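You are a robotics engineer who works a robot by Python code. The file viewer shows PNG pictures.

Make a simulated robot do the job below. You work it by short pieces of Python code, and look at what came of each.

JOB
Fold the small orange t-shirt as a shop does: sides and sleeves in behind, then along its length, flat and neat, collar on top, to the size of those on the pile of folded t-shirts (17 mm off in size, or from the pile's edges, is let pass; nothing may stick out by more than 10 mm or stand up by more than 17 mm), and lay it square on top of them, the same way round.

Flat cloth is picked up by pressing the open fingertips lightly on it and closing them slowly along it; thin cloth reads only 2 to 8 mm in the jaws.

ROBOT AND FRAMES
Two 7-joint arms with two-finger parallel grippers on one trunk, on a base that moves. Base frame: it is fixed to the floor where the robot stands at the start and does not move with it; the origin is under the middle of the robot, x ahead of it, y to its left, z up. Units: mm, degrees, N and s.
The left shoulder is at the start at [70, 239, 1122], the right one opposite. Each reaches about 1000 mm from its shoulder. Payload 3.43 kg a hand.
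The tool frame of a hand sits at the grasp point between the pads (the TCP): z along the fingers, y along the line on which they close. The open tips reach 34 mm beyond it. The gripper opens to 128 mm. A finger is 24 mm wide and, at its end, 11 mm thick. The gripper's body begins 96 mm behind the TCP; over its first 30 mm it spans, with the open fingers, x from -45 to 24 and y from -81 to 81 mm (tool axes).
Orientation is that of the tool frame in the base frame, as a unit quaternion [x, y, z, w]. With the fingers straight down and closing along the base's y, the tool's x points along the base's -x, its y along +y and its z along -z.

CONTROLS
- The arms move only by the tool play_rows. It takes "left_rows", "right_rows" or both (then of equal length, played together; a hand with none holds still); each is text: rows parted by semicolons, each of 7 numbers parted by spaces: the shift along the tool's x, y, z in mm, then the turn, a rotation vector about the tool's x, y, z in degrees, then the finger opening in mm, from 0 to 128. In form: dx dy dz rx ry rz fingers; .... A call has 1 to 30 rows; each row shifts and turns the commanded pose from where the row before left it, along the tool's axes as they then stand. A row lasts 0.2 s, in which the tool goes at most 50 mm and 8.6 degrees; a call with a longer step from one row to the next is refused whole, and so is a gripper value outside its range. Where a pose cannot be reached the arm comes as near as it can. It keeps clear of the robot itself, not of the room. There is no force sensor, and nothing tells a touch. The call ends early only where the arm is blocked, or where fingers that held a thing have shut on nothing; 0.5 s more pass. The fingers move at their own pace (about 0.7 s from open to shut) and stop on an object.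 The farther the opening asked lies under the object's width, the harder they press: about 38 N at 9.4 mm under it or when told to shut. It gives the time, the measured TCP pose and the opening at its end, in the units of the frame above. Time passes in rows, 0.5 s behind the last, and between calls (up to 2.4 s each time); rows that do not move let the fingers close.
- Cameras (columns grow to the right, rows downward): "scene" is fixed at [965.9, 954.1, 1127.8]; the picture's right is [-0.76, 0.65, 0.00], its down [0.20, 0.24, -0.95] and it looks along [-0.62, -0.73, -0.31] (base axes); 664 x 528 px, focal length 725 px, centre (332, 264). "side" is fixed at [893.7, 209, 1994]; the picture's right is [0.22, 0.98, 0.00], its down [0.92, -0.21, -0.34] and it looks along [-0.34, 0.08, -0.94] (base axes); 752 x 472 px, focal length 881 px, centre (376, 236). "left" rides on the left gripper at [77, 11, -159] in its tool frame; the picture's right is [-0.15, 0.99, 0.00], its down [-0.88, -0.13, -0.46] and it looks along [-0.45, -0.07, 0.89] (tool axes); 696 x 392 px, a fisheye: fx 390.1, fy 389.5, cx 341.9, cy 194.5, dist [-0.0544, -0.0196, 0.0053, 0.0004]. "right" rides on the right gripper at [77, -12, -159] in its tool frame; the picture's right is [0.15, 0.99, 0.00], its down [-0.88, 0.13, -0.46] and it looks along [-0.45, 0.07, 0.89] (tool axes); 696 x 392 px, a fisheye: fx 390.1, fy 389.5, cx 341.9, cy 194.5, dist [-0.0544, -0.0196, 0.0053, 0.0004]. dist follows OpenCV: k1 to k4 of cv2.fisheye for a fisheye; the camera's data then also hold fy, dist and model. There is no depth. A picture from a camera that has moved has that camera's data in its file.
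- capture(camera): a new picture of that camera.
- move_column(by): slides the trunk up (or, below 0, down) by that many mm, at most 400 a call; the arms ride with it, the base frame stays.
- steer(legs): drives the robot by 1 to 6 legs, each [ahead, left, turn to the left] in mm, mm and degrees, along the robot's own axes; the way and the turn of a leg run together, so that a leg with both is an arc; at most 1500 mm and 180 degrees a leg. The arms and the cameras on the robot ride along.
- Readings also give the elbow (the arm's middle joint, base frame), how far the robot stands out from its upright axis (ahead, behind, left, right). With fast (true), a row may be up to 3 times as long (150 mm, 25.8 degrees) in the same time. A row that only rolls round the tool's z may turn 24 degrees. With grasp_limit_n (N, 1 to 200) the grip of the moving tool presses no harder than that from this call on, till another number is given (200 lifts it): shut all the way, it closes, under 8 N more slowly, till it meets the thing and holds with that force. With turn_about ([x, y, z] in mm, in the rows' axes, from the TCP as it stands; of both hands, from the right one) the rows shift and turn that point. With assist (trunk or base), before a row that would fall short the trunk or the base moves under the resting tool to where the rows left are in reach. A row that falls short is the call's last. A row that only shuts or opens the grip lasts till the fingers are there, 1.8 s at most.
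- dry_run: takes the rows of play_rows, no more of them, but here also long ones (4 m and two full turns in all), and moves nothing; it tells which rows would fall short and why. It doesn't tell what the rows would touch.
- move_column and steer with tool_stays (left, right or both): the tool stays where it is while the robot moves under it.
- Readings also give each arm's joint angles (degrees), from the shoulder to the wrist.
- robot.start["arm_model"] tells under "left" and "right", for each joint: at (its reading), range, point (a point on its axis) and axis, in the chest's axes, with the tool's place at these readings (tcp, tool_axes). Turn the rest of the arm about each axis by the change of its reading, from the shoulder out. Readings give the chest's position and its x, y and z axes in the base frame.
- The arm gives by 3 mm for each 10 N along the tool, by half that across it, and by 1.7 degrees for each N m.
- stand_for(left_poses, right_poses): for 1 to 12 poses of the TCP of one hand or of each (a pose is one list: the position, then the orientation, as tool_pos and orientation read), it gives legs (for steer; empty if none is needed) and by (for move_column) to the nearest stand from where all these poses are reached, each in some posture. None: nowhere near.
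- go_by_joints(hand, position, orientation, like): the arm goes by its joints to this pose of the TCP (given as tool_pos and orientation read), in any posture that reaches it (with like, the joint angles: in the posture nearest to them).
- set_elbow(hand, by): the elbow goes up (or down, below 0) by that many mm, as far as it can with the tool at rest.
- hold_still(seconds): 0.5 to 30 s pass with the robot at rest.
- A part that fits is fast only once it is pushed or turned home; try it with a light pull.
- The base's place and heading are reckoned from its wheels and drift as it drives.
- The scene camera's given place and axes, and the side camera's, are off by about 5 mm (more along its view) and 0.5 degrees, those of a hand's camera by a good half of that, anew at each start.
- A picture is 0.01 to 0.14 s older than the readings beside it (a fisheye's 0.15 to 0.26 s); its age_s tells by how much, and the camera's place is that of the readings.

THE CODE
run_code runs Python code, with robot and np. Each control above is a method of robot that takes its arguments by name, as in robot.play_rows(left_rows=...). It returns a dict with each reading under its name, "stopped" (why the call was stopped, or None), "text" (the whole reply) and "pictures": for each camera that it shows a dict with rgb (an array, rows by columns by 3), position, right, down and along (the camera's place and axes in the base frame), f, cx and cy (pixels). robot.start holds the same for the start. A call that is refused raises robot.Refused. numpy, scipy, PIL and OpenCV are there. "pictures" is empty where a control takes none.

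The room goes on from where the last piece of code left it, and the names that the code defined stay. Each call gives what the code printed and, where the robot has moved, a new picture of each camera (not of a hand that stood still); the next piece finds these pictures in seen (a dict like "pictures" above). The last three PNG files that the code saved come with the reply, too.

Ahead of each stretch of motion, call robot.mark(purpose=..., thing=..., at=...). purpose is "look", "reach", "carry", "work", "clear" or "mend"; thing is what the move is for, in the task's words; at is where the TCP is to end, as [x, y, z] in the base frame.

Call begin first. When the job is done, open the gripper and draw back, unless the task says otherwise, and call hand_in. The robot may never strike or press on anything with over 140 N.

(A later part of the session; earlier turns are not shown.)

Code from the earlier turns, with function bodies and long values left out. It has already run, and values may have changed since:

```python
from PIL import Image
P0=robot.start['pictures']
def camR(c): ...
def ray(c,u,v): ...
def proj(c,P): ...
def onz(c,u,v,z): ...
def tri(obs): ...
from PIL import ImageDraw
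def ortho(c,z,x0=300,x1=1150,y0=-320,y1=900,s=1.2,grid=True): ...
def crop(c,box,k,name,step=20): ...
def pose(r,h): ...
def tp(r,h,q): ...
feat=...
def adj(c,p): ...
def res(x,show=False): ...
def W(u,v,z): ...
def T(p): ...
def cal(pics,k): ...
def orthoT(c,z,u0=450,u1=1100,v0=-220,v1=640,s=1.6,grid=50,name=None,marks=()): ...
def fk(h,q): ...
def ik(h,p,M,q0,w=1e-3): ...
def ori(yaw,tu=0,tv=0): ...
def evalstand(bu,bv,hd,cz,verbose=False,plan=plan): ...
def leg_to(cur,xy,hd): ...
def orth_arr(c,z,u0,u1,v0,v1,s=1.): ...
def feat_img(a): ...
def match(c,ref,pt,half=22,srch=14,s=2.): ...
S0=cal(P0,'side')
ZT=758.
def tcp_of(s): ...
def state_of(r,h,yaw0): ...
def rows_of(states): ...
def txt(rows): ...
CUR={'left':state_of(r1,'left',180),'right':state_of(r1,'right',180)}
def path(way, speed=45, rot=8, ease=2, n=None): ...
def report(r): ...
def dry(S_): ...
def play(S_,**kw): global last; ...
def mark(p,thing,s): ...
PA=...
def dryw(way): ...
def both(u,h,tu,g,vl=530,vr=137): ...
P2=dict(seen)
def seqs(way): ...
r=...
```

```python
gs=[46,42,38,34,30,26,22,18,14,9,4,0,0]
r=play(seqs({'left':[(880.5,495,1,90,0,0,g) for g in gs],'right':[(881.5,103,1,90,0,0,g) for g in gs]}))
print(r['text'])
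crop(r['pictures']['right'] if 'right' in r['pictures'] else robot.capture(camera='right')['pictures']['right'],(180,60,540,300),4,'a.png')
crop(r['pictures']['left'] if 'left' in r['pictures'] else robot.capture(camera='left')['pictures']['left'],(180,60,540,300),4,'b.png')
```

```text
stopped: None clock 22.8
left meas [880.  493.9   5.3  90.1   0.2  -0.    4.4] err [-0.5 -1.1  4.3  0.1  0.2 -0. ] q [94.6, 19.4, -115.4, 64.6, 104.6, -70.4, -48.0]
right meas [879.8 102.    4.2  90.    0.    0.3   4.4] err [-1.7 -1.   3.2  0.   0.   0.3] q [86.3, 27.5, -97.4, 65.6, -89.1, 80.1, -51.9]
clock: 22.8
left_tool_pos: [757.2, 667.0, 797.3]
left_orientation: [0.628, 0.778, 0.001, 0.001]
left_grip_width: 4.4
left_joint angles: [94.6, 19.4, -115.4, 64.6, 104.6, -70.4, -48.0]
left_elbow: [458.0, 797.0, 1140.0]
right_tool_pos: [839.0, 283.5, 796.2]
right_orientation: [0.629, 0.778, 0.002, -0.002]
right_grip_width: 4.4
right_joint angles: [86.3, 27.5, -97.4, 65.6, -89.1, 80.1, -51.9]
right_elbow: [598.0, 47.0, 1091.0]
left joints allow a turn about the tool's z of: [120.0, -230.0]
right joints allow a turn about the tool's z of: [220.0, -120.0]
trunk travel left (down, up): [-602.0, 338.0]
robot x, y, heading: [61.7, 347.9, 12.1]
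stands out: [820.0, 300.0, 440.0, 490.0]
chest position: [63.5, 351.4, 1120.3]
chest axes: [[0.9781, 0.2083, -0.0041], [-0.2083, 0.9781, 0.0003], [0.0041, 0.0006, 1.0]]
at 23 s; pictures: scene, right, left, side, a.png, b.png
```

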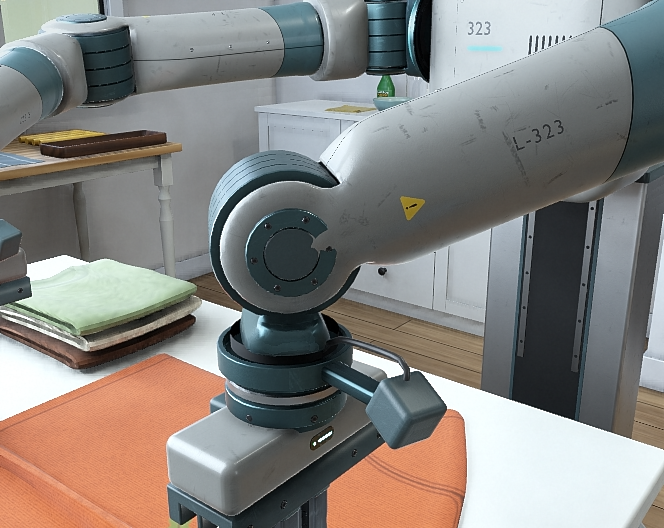

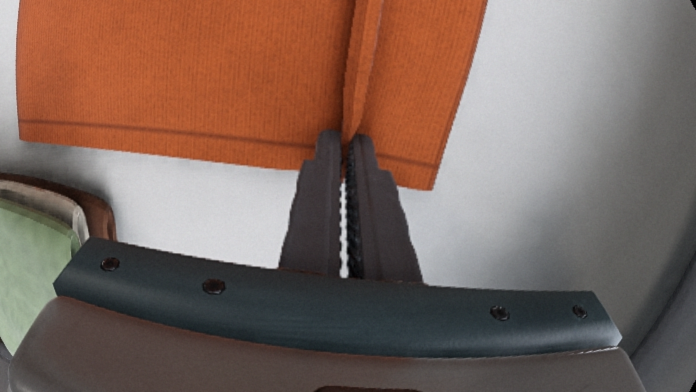

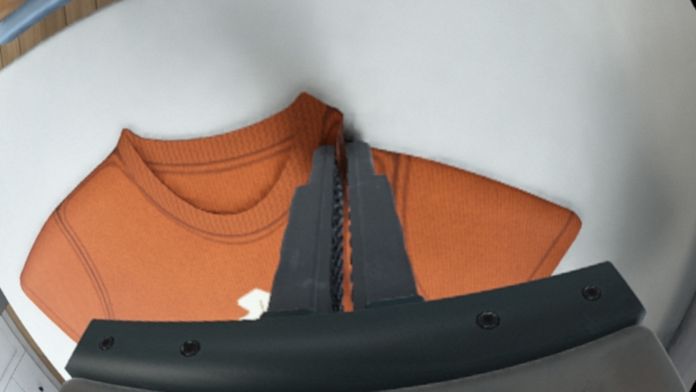

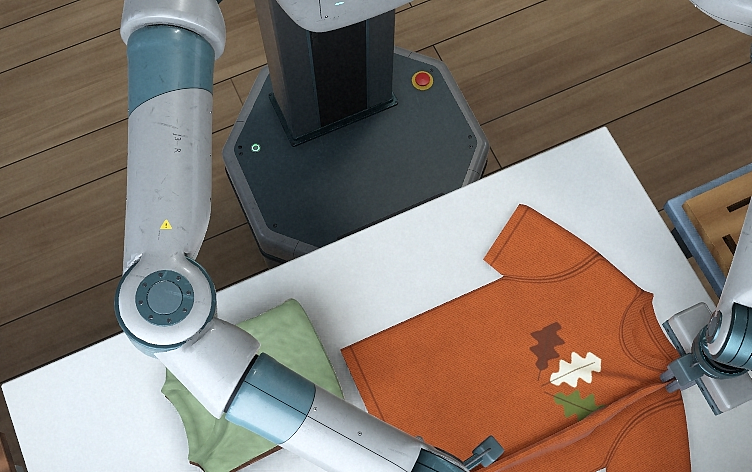

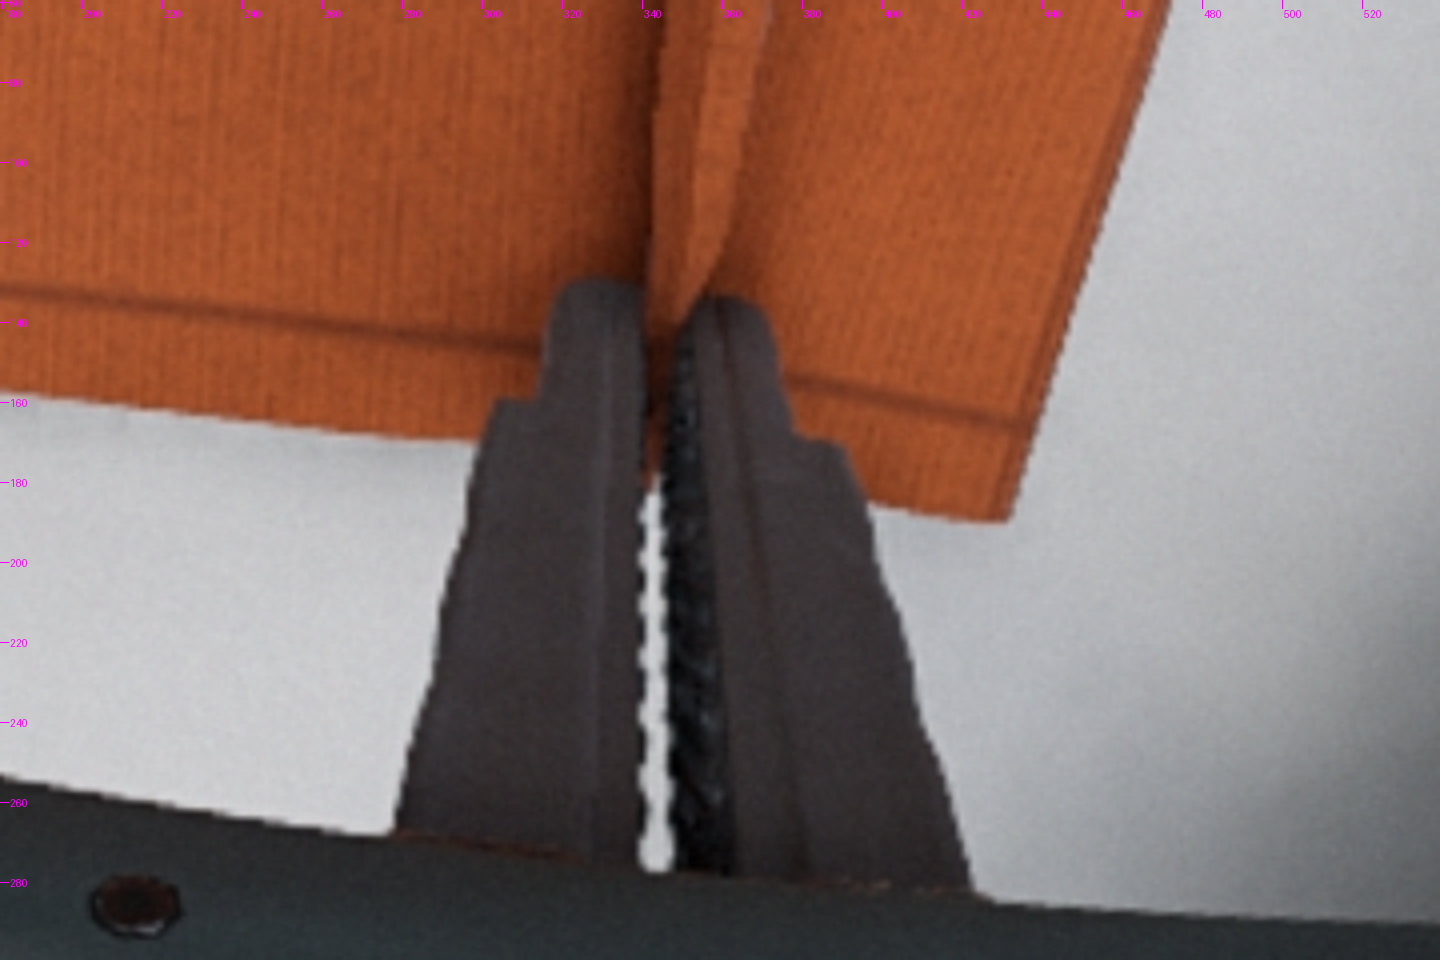

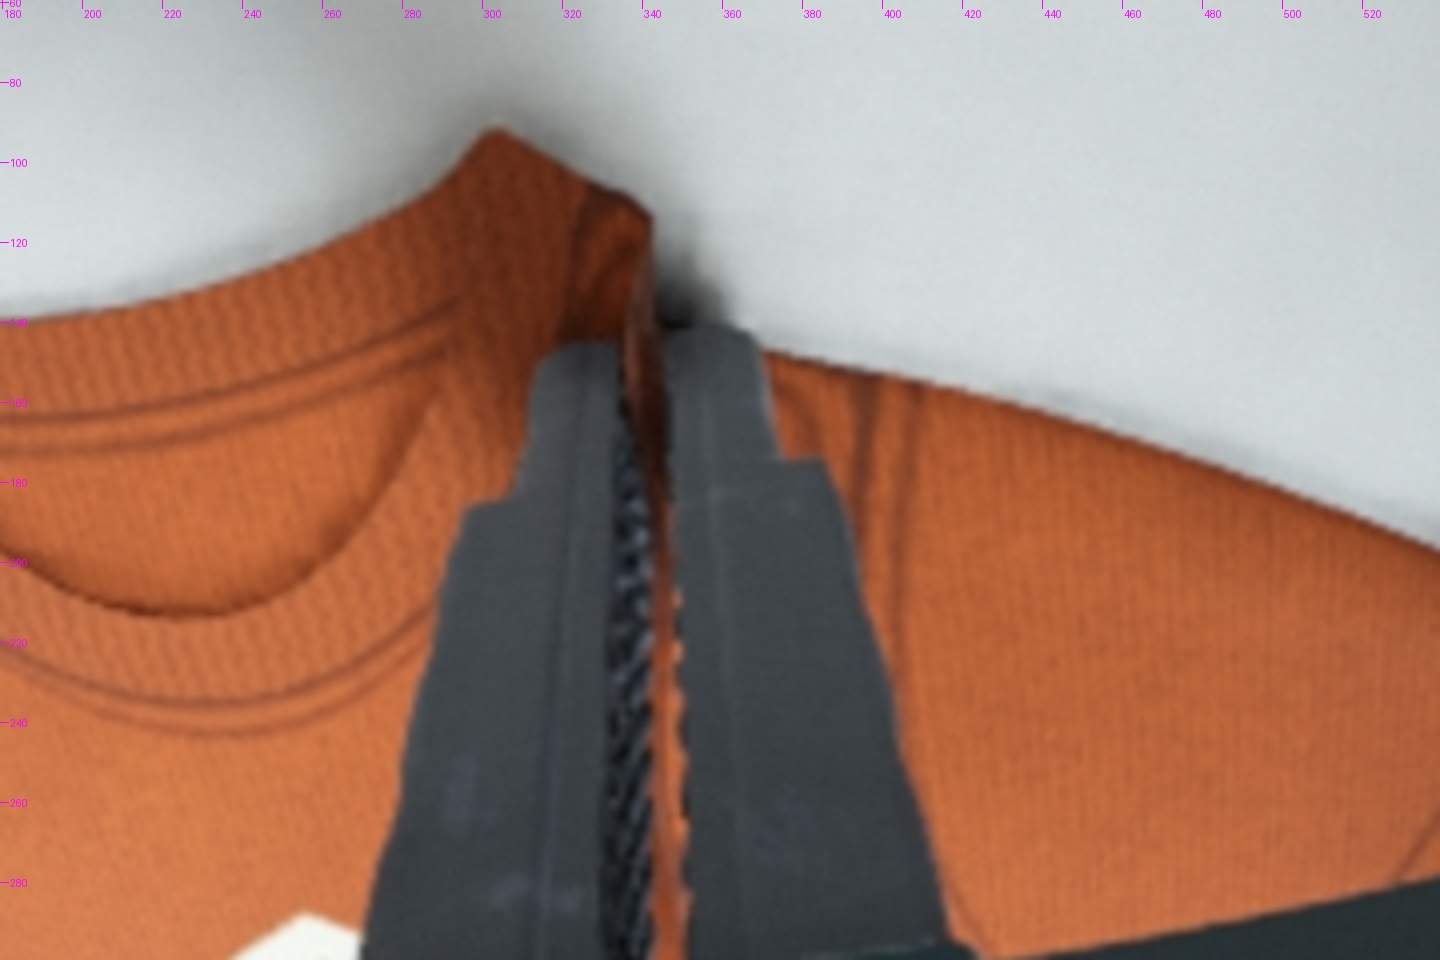

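```python
mark('work','orange t-shirt: turn it face down with the first side folded in behind',(625,530,15,90,35,0,0))
r=robot.move_column(by=85); print(r['text'])
for h in CUR: print(state_of(r,h,90).round(1))
```

```text
clock: 24.5
left_tool_pos: [758.0, 667.2, 878.1]
left_orientation: [0.628, 0.778, 0.001, -0.001]
left_grip_width: 4.4
left_joint angles: [94.9, 19.1, -116.5, 64.7, 105.2, -69.6, -48.0]
left_elbow: [459.0, 796.0, 1227.0]
right_tool_pos: [839.9, 283.5, 877.0]
right_orientation: [0.629, 0.778, 0.001, -0.003]
right_grip_width: 4.4
right_joint angles: [86.2, 27.6, -97.6, 65.7, -89.2, 79.8, -51.8]
right_elbow: [597.0, 47.0, 1175.0]
trunk travel left (down, up): [-687.0, 253.0]
robot x, y, heading: [61.7, 347.9, 12.1]
stands out: [820.0, 300.0, 440.0, 490.0]
chest position: [65.7, 351.9, 1205.4]
chest axes: [[0.9781, 0.2083, -0.0058], [-0.2083, 0.9781, 0.0003], [0.0057, 0.0009, 1.0]]
[880.8 494.   86.1  90.1   0.    0.2   4.4]
[880.5 101.8  85.   90.   -0.1   0.3   4.4]
at 25 s; pictures: scene, right, left, side
```

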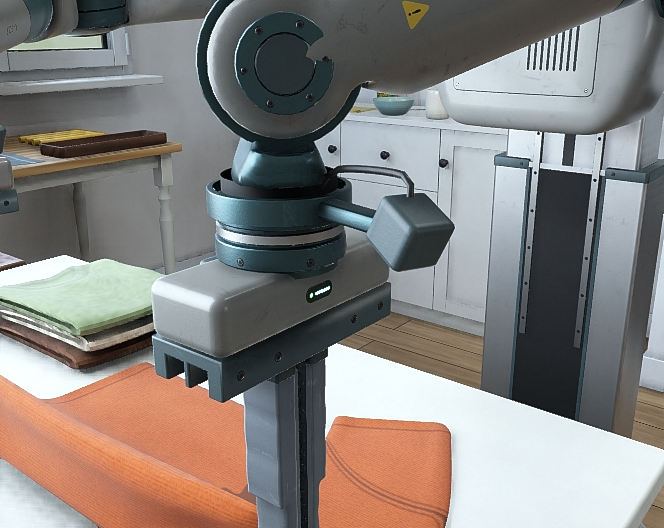

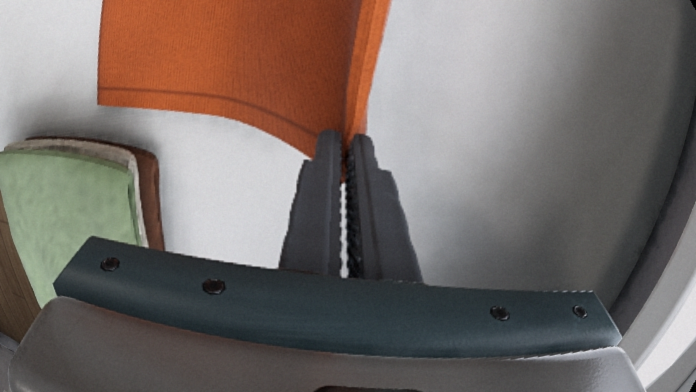

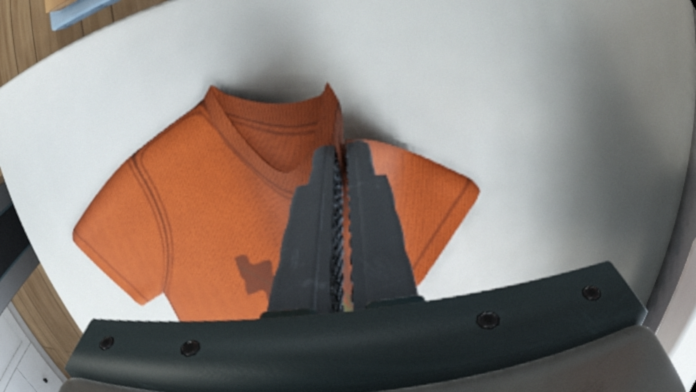

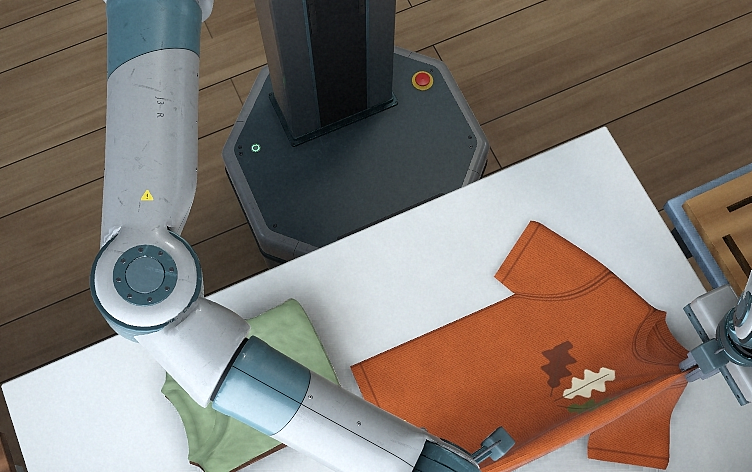

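```python
for h in CUR: CUR[h][2]+=85
def b2(u,h,tu,g,dv=35): return (u,495+dv,h,90,tu,0,g),(u+1,103+dv,h,90,tu,0,g)
def way2(lst): return {'left':[a for a,b in lst],'right':[b for a,b in lst]}
up=[b2(905,230,12,0,15),b2(965,335,26,0,32),b2(1005,350,30,0)]
down=[b2(960,305,30,0),b2(880,238,30,0),b2(760,150,33,0),b2(690,85,35,0),b2(650,40,35,0),b2(628,18,35,0)]
dryw(way2(up+down+[b2(605,60,30,30)]))
PB=path(way2(up),speed=30); print(len(PB['left']))
```

```text
every row is in reach
14
at 25 s; pictures: scene, side
```

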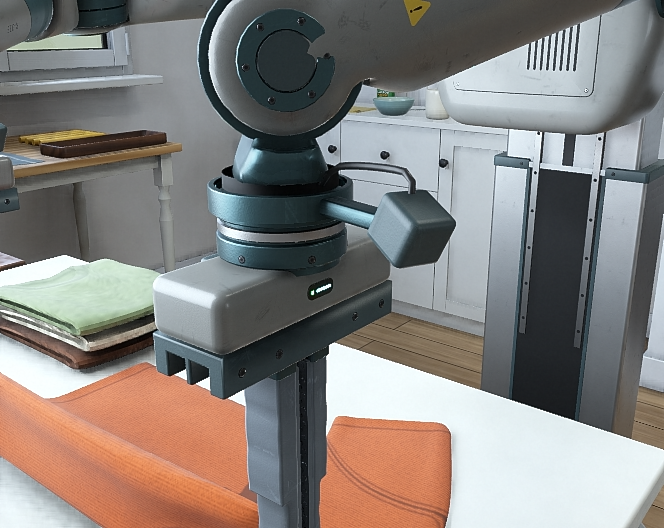

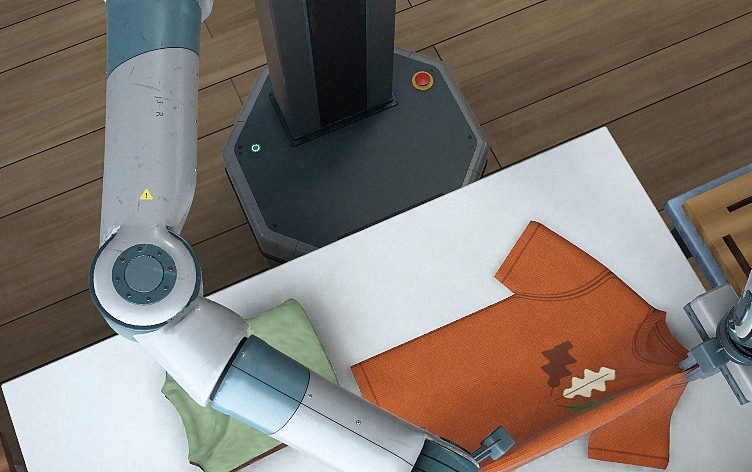

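```python
r=play(PB)
```

```text
stopped: None clock 28.1
left meas [1003.8  529.4  351.6   90.2   30.2   -0.     4.4] err [-1.2 -0.6  1.6  0.2  0.2 -0. ] q [113.0, 23.7, -113.0, 66.9, 94.0, -63.5, -46.2]
right meas [1003.9  136.3  351.    90.2   30.     0.     4.4] err [-2.1 -1.7  1.   0.2  0.   0. ] q [103.0, 25.1, -92.1, 66.6, -100.9, 75.2, -47.1]
at 28 s; pictures: scene, right, left, side
```

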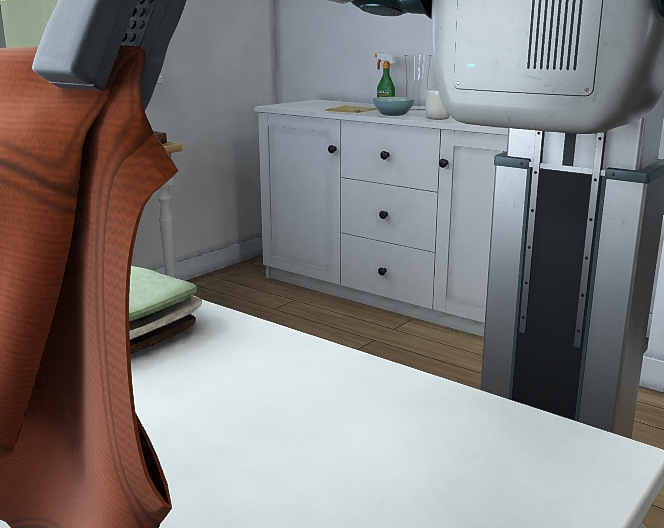

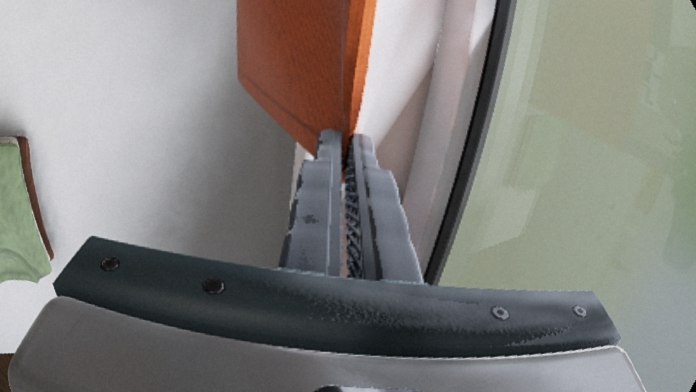

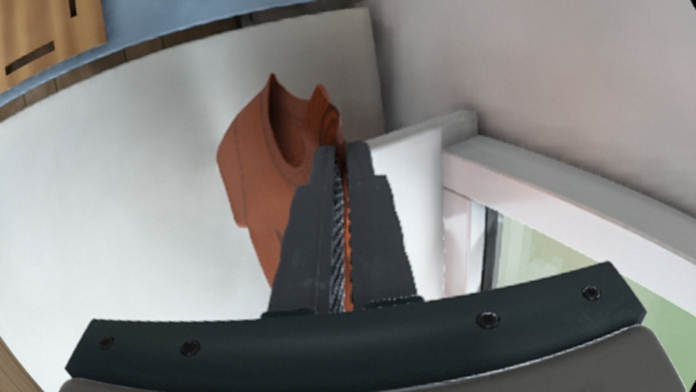

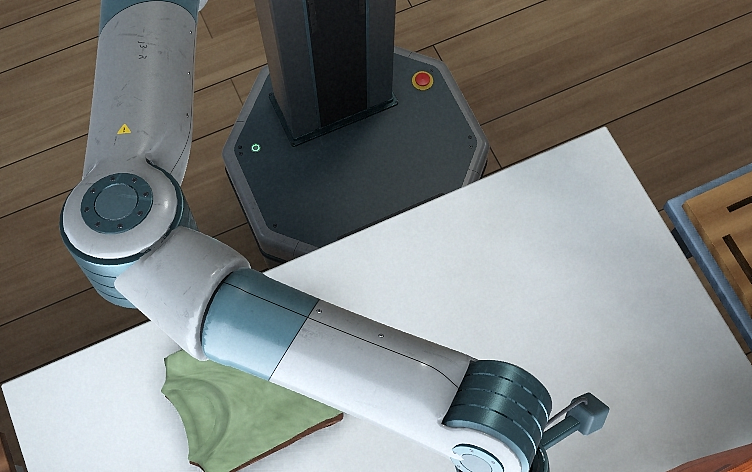

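```python
P3=dict(seen)
c=cal(P3,'left'); im=Image.fromarray(c['rgb']).resize((696*2,392*2),Image.BICUBIC); d=ImageDraw.Draw(im)
hang=[(572,313),(556,260),(572,205),(530,120),(459,20),(369,76),(385,113),(122,113)]
for v,h in hang:
    p=(proj(c,W(1008,v,ZT+h))+.5)*2; d.ellipse([p[0]-3,p[1]-3,p[0]+3,p[1]+3],fill=(0,255,0))
im.save('a.png')
print(T(tri([(c,272,73),(cal(P3,'scene'),171,508)])[0]))
print('wall foot',T(onz(c,368,10,760)),T(onz(c,384,125,760)))
print(T(onz(cal(P3,'right'),238,80,758+113)))
```

```text
[1017.65358435  568.8782227   985.5       ]
wall foot [1266.50240029  608.24945528  760.        ] [1267.15048639  413.29343852  760.        ]
[1014.16240333  122.86167503  871.        ]
at 28 s; pictures: a.png
```

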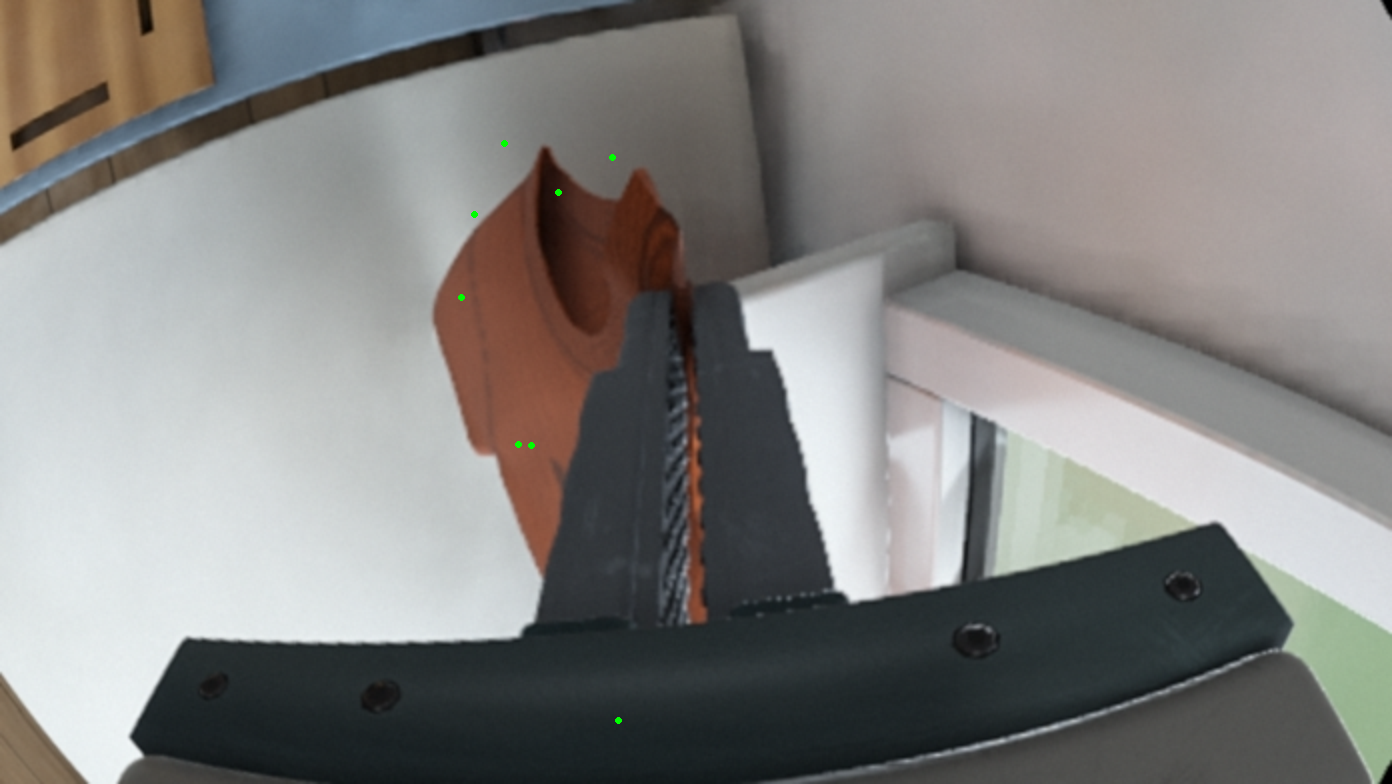

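```python
def cap(*ks):
    return {k:robot.capture(camera=k)['pictures'][k] for k in ks}
Q=cap('left','right','scene')
crop(Q['left'],(160,40,420,330),4,'a.png'); crop(Q['right'],(180,0,440,200),4,'b.png')
```

```text
at 30 s; pictures: a.png, b.png
```

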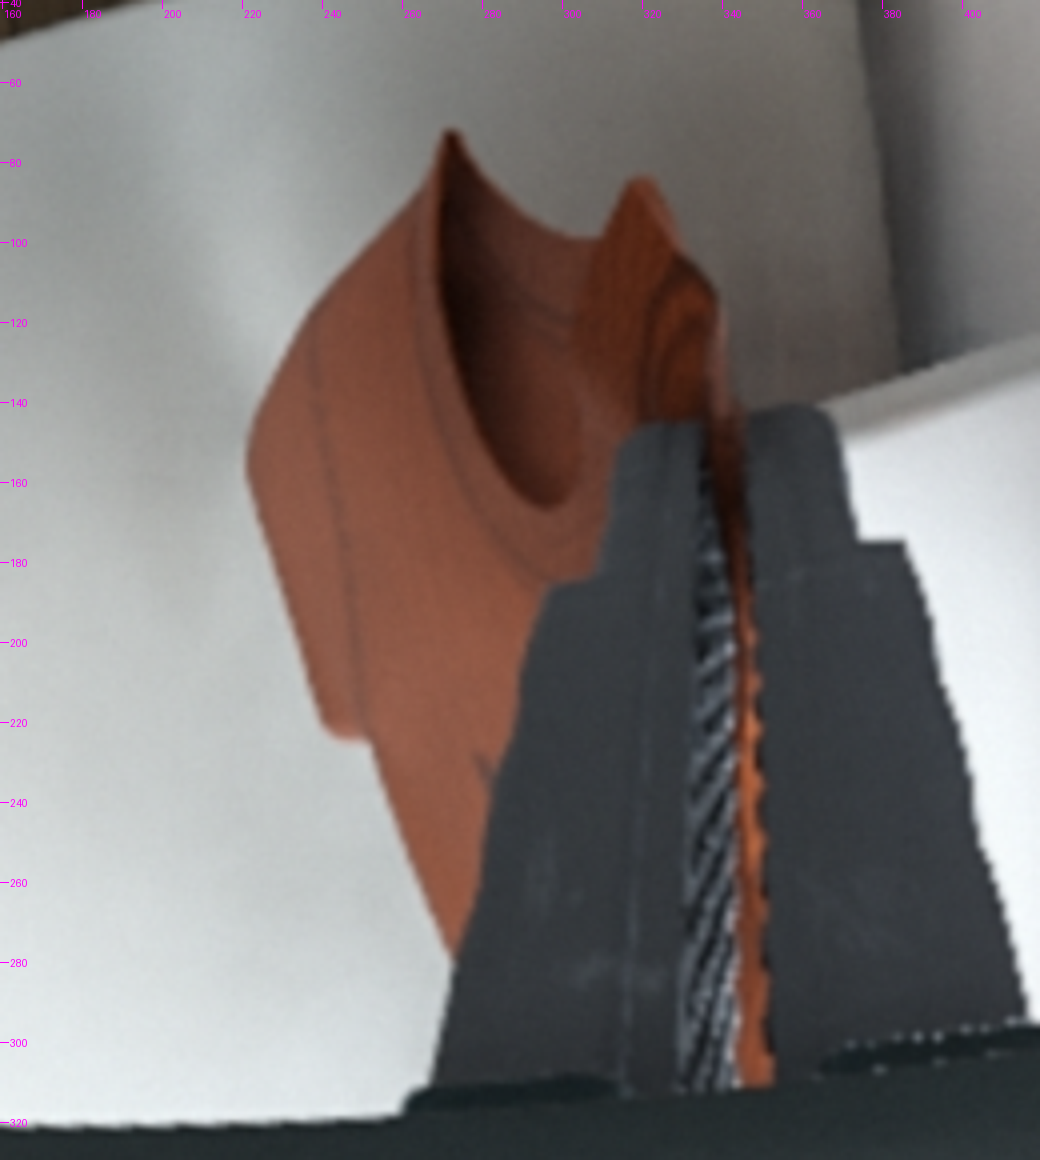

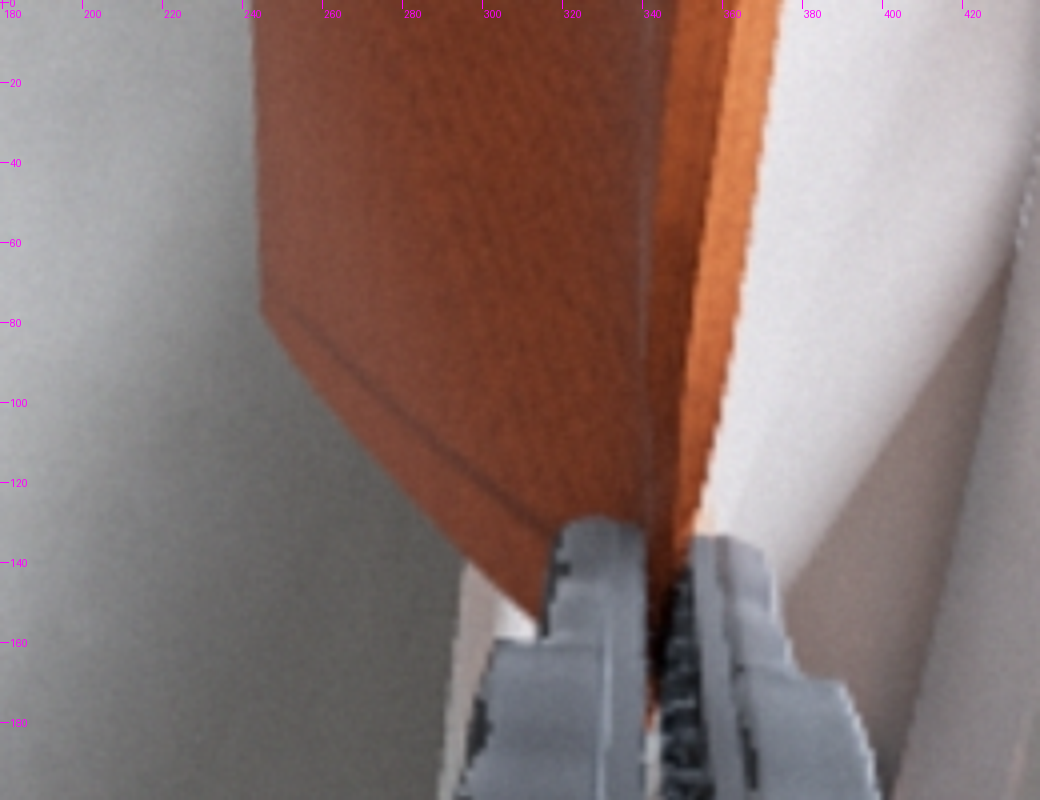

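```python
down=[b2(960,322,30,0),b2(915,285,30,0),b2(870,238,31,0),b2(755,150,33,0),b2(685,88,34,0),b2(642,44,34,0),b2(618,20,34,0)]
PC=path(way2(down),speed=25); print(len(PC['left']))
rr=dry(PC)
if 'every row' in rr['text']: r=play(PC)
```

```text
24
every row is in reach
stopped: None clock 35.7
left meas [617.1 529.5  21.6  90.3  33.5   0.2   4.4] err [-0.9 -0.5  1.6  0.3 -0.5  0.2] q [80.7, 41.6, -124.7, 140.2, 20.1, -83.6, 24.8]
right meas [616.9 137.1  20.7  89.9  34.   -0.1   4.4] err [-2.1 -0.9  0.7 -0.1 -0.  -0.1] q [71.1, 44.4, -113.0, 140.0, -160.4, 87.4, 16.3]
at 36 s; pictures: scene, right, left, side
```

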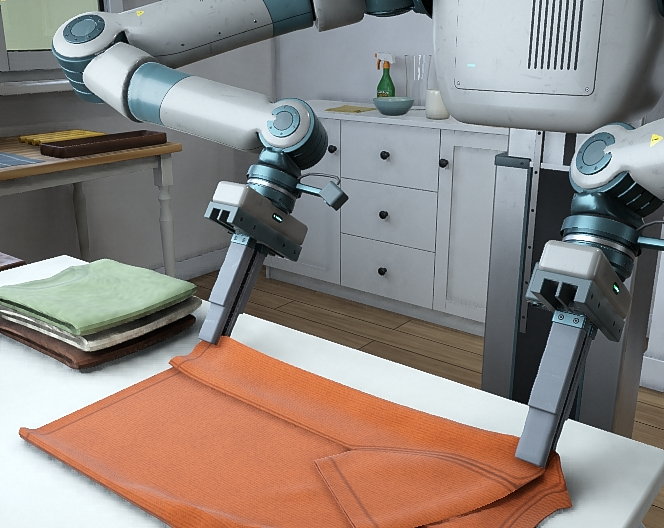

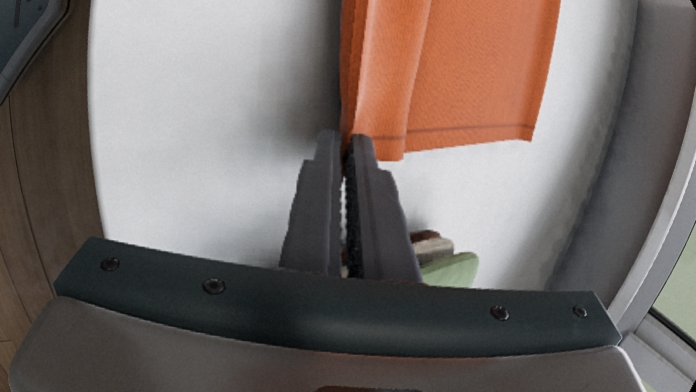

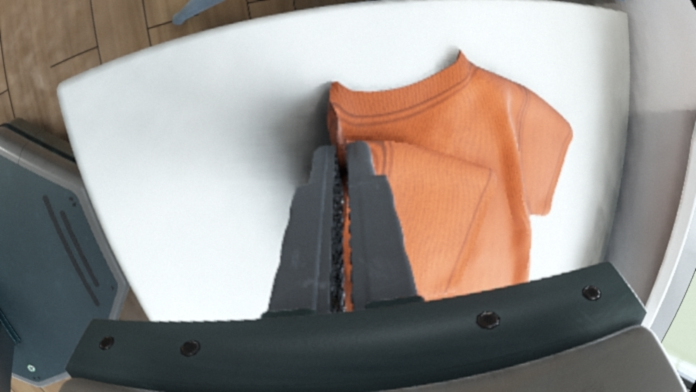

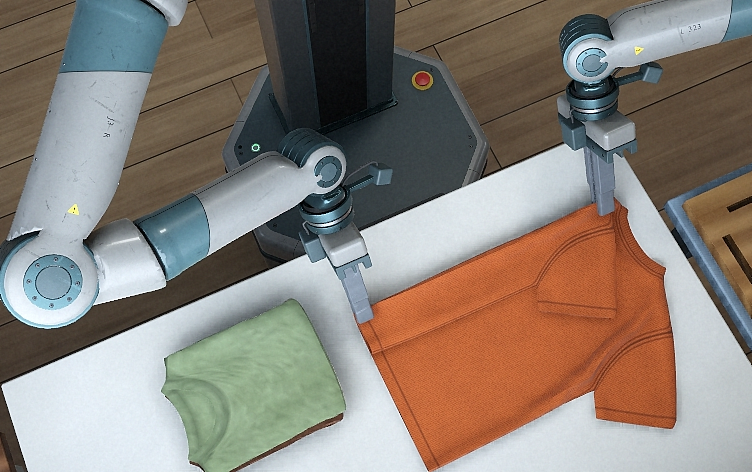

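```python
P4=dict(seen)
orthoT(cal(P4,'side'),764,560,1000,80,620,2.6,grid=20,name='a.png')
crop(P4['scene'],(0,300,600,528),2,'b.png')
crop(P4['left'],(300,30,600,320),4,'c.png')
```

```text
at 36 s; pictures: a.png, b.png, c.png
```

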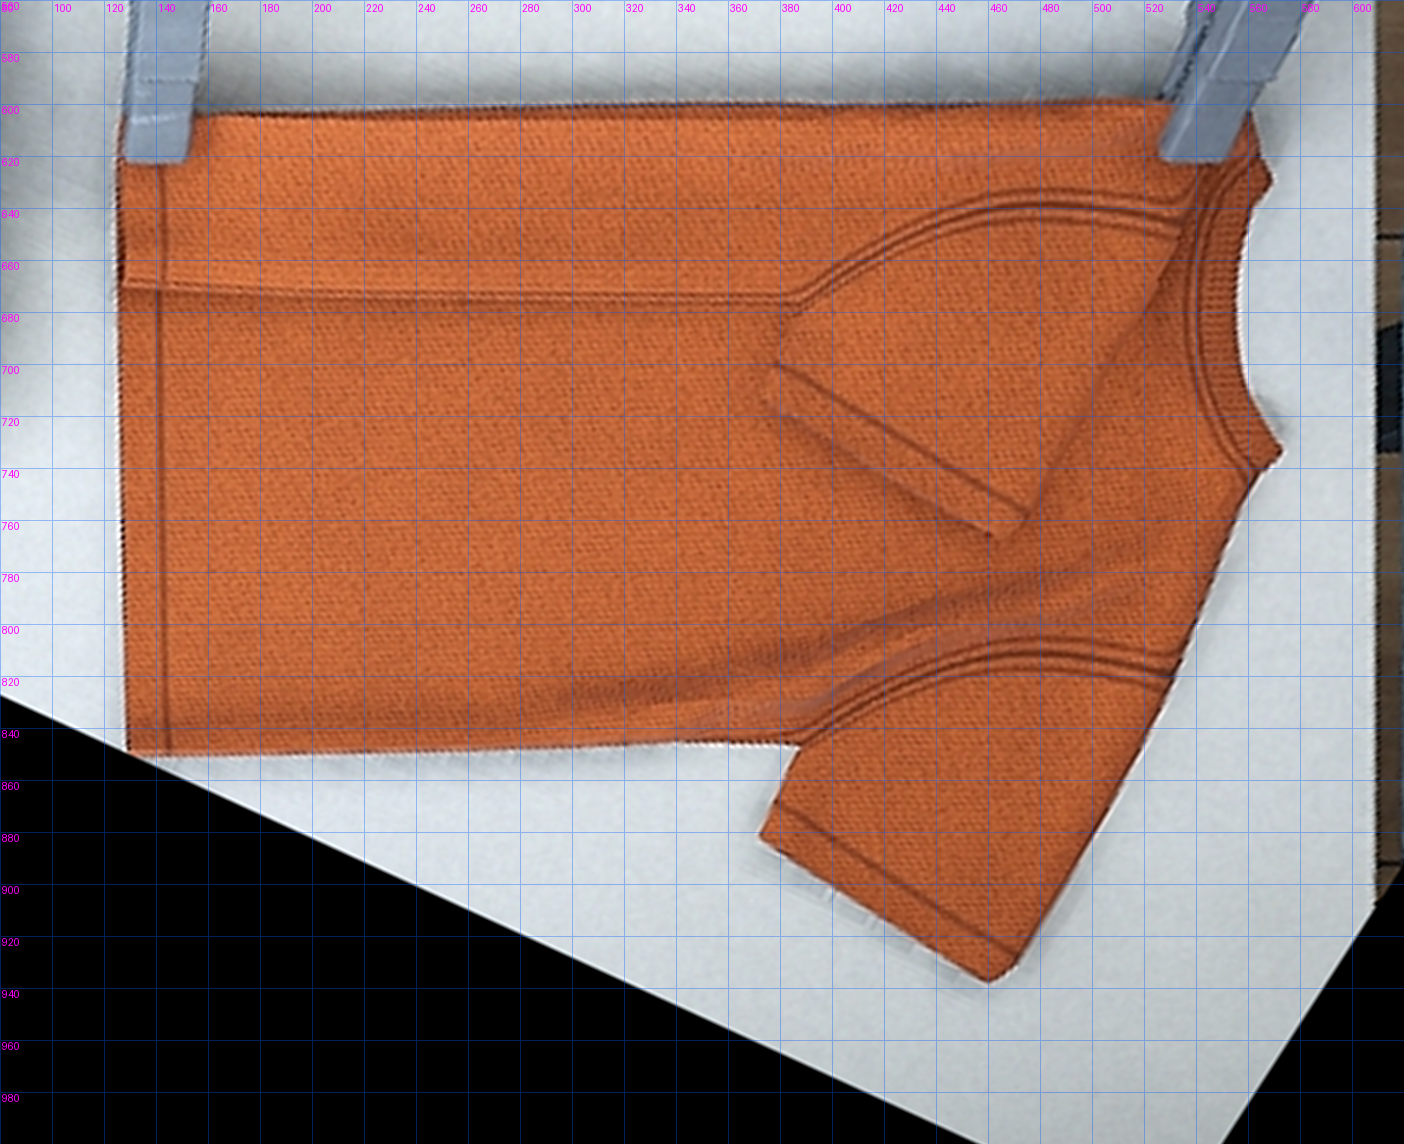

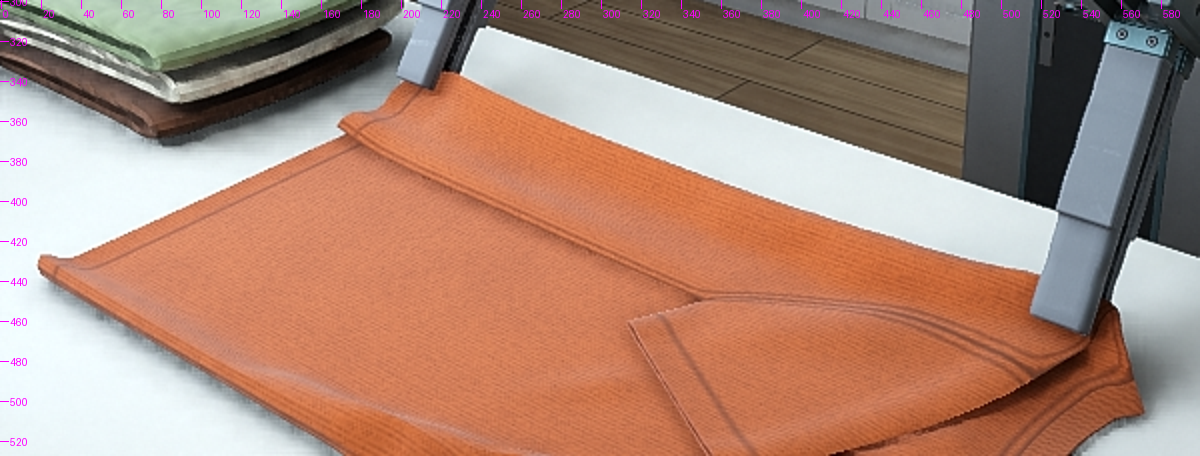

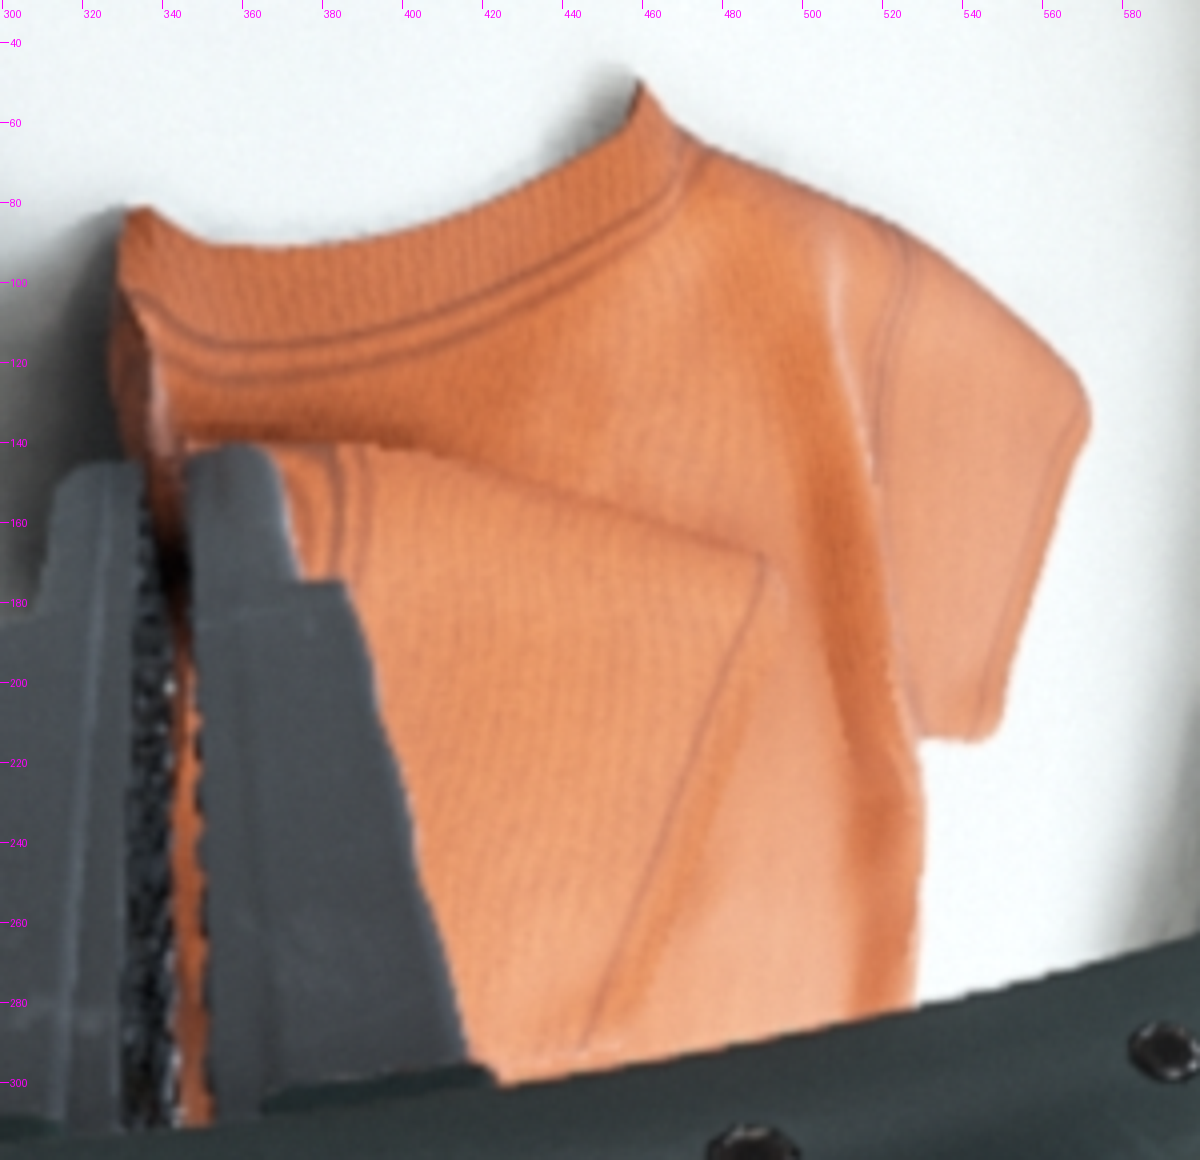

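```python
S_=seqs(way2([b2(617,20,34,14),b2(615,21,34,28),b2(611,26,33,32),b2(604,37,31,34),b2(599,52,27,36),b2(600,68,22,40),b2(606,80,17,44)]))
rr=dry(S_)
if 'every row' in rr['text']:
    mark('clear','orange t-shirt',S_['left'][-1]); r=play(S_)
    P5=cap('side','scene')
    orthoT(cal(P5,'side'),764,560,1000,80,620,2.6,grid=20,name='a.png')
    crop(P5['scene'],(0,300,600,528),2,'b.png')
```

```text
every row is in reach
stopped: None clock 37.7
left meas [605.3 529.4  81.2  90.2  17.    0.3  44.4] err [-0.7 -0.6  1.2  0.2 -0.   0.3] q [94.7, 43.5, -119.1, 138.6, 54.4, -73.8, 12.9]
right meas [605.3 136.6  80.3  90.   17.1  -0.1  44.4] err [-1.7 -1.4  0.3 -0.   0.1 -0.1] q [82.9, 46.0, -104.6, 138.5, -125.6, 82.7, 7.0]
at 38 s; pictures: scene, right, left, side, a.png, b.png
```

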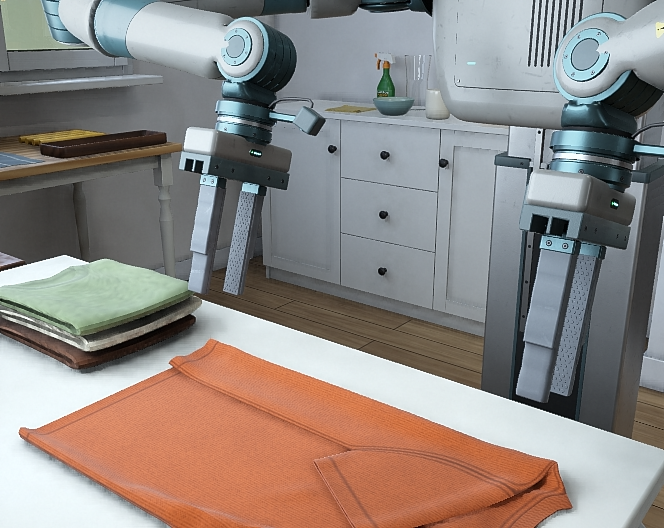

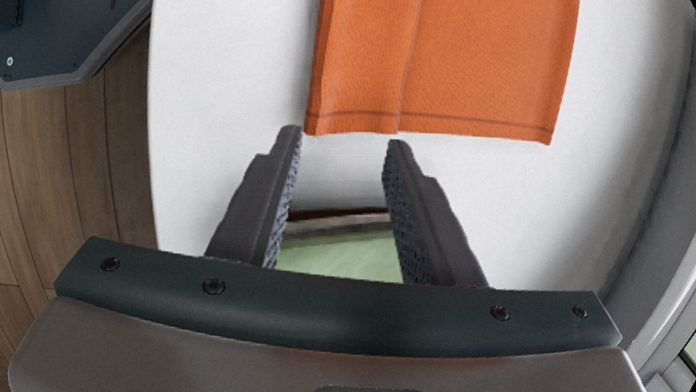

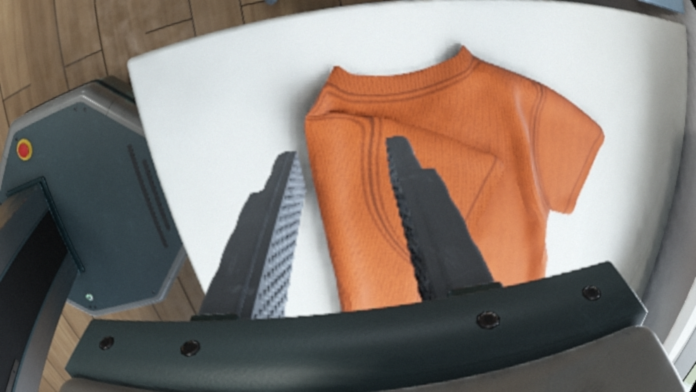

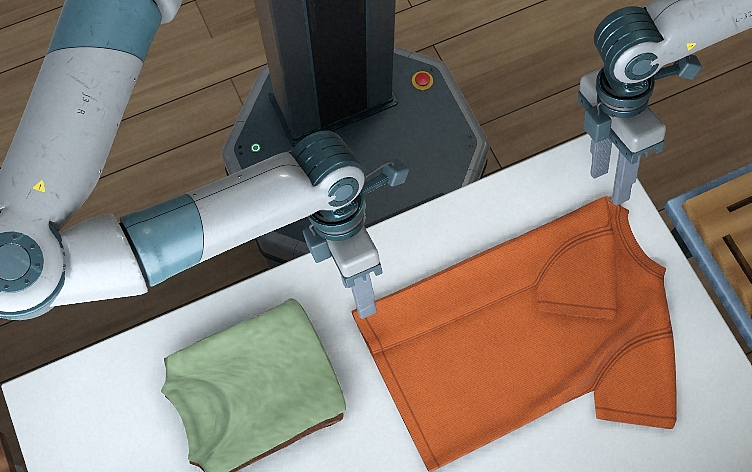

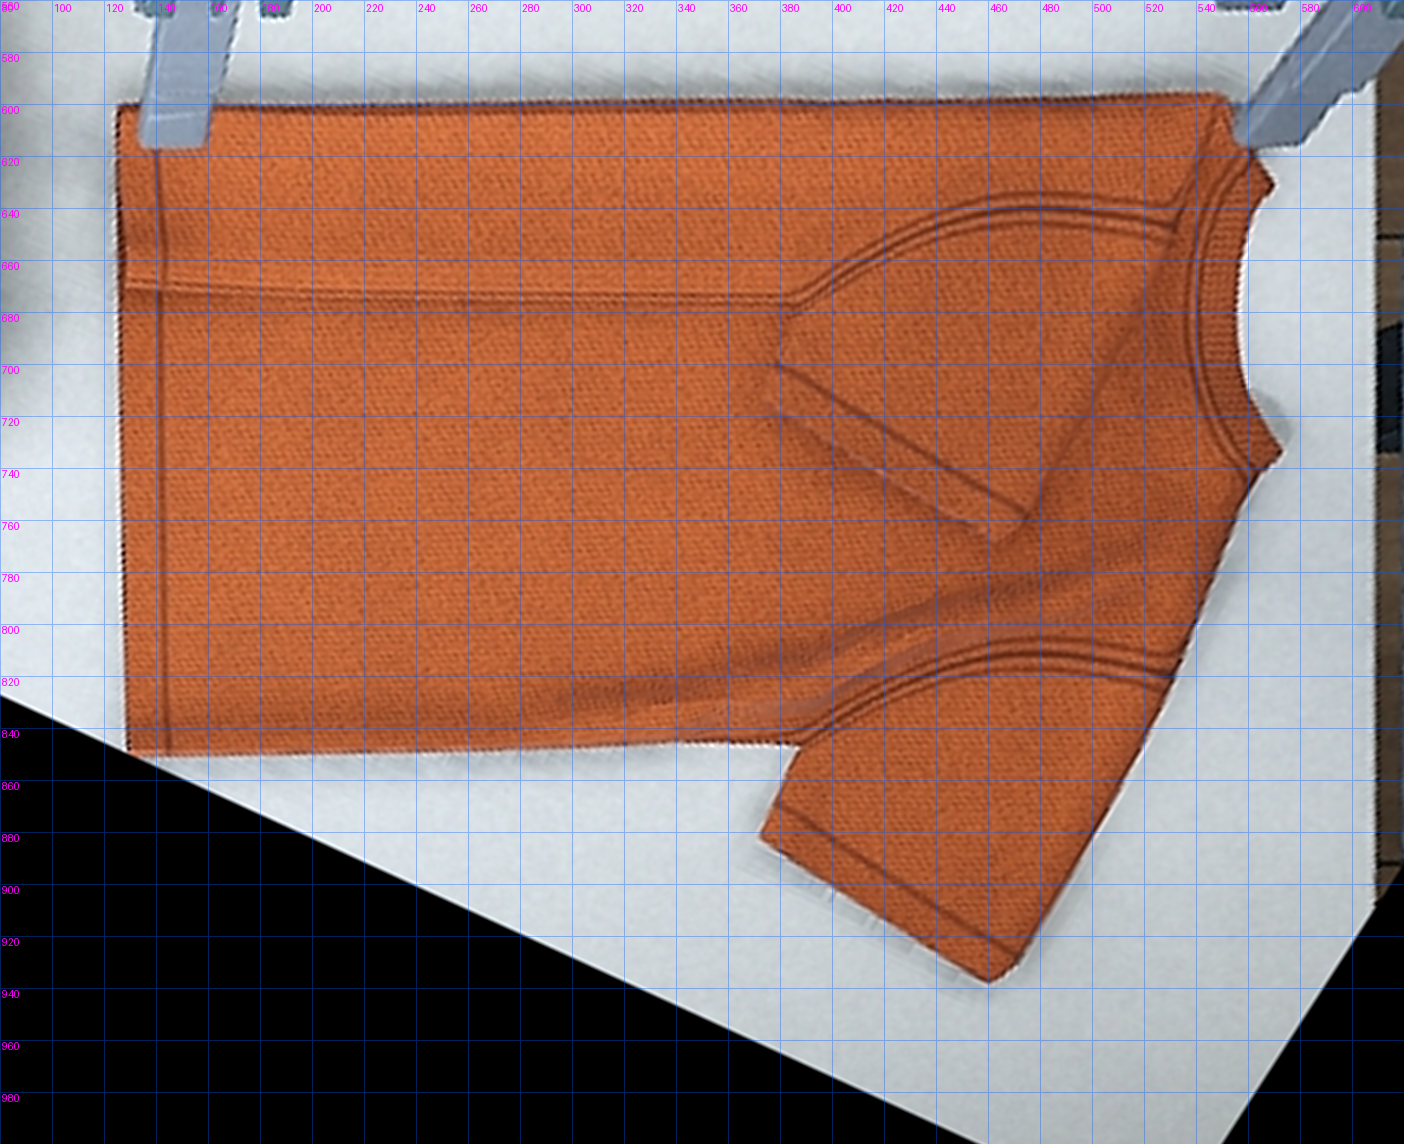

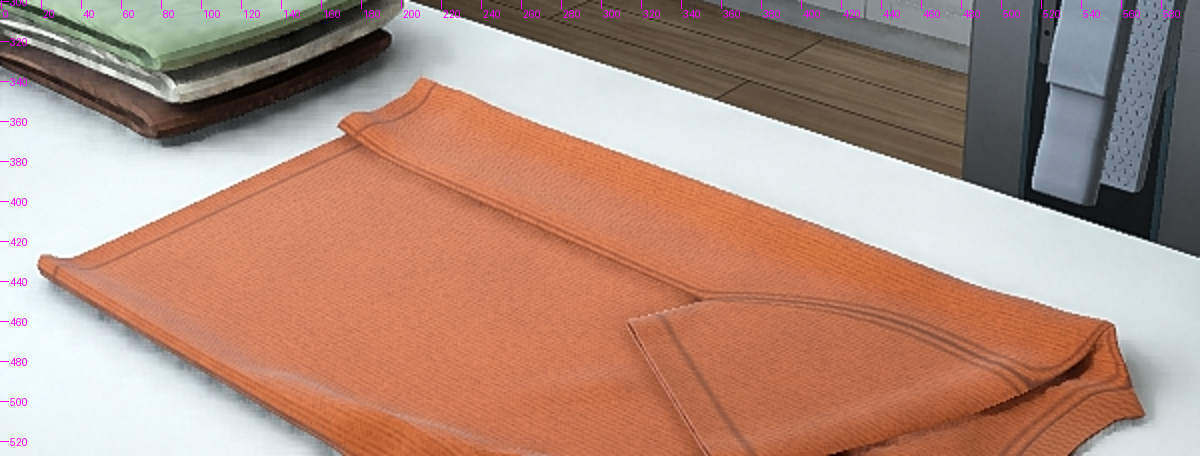

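```python
P5.update({k:seen[k] for k in('left','right')})
crop(P5['scene'],(0,320,260,480),5,'a.png',10); crop(P5['scene'],(400,420,600,528),6,'b.png',10); crop(P5['right'],(280,60,600,170),4,'c.png',10)
```

```text
at 38 s; pictures: a.png, b.png, c.png
```

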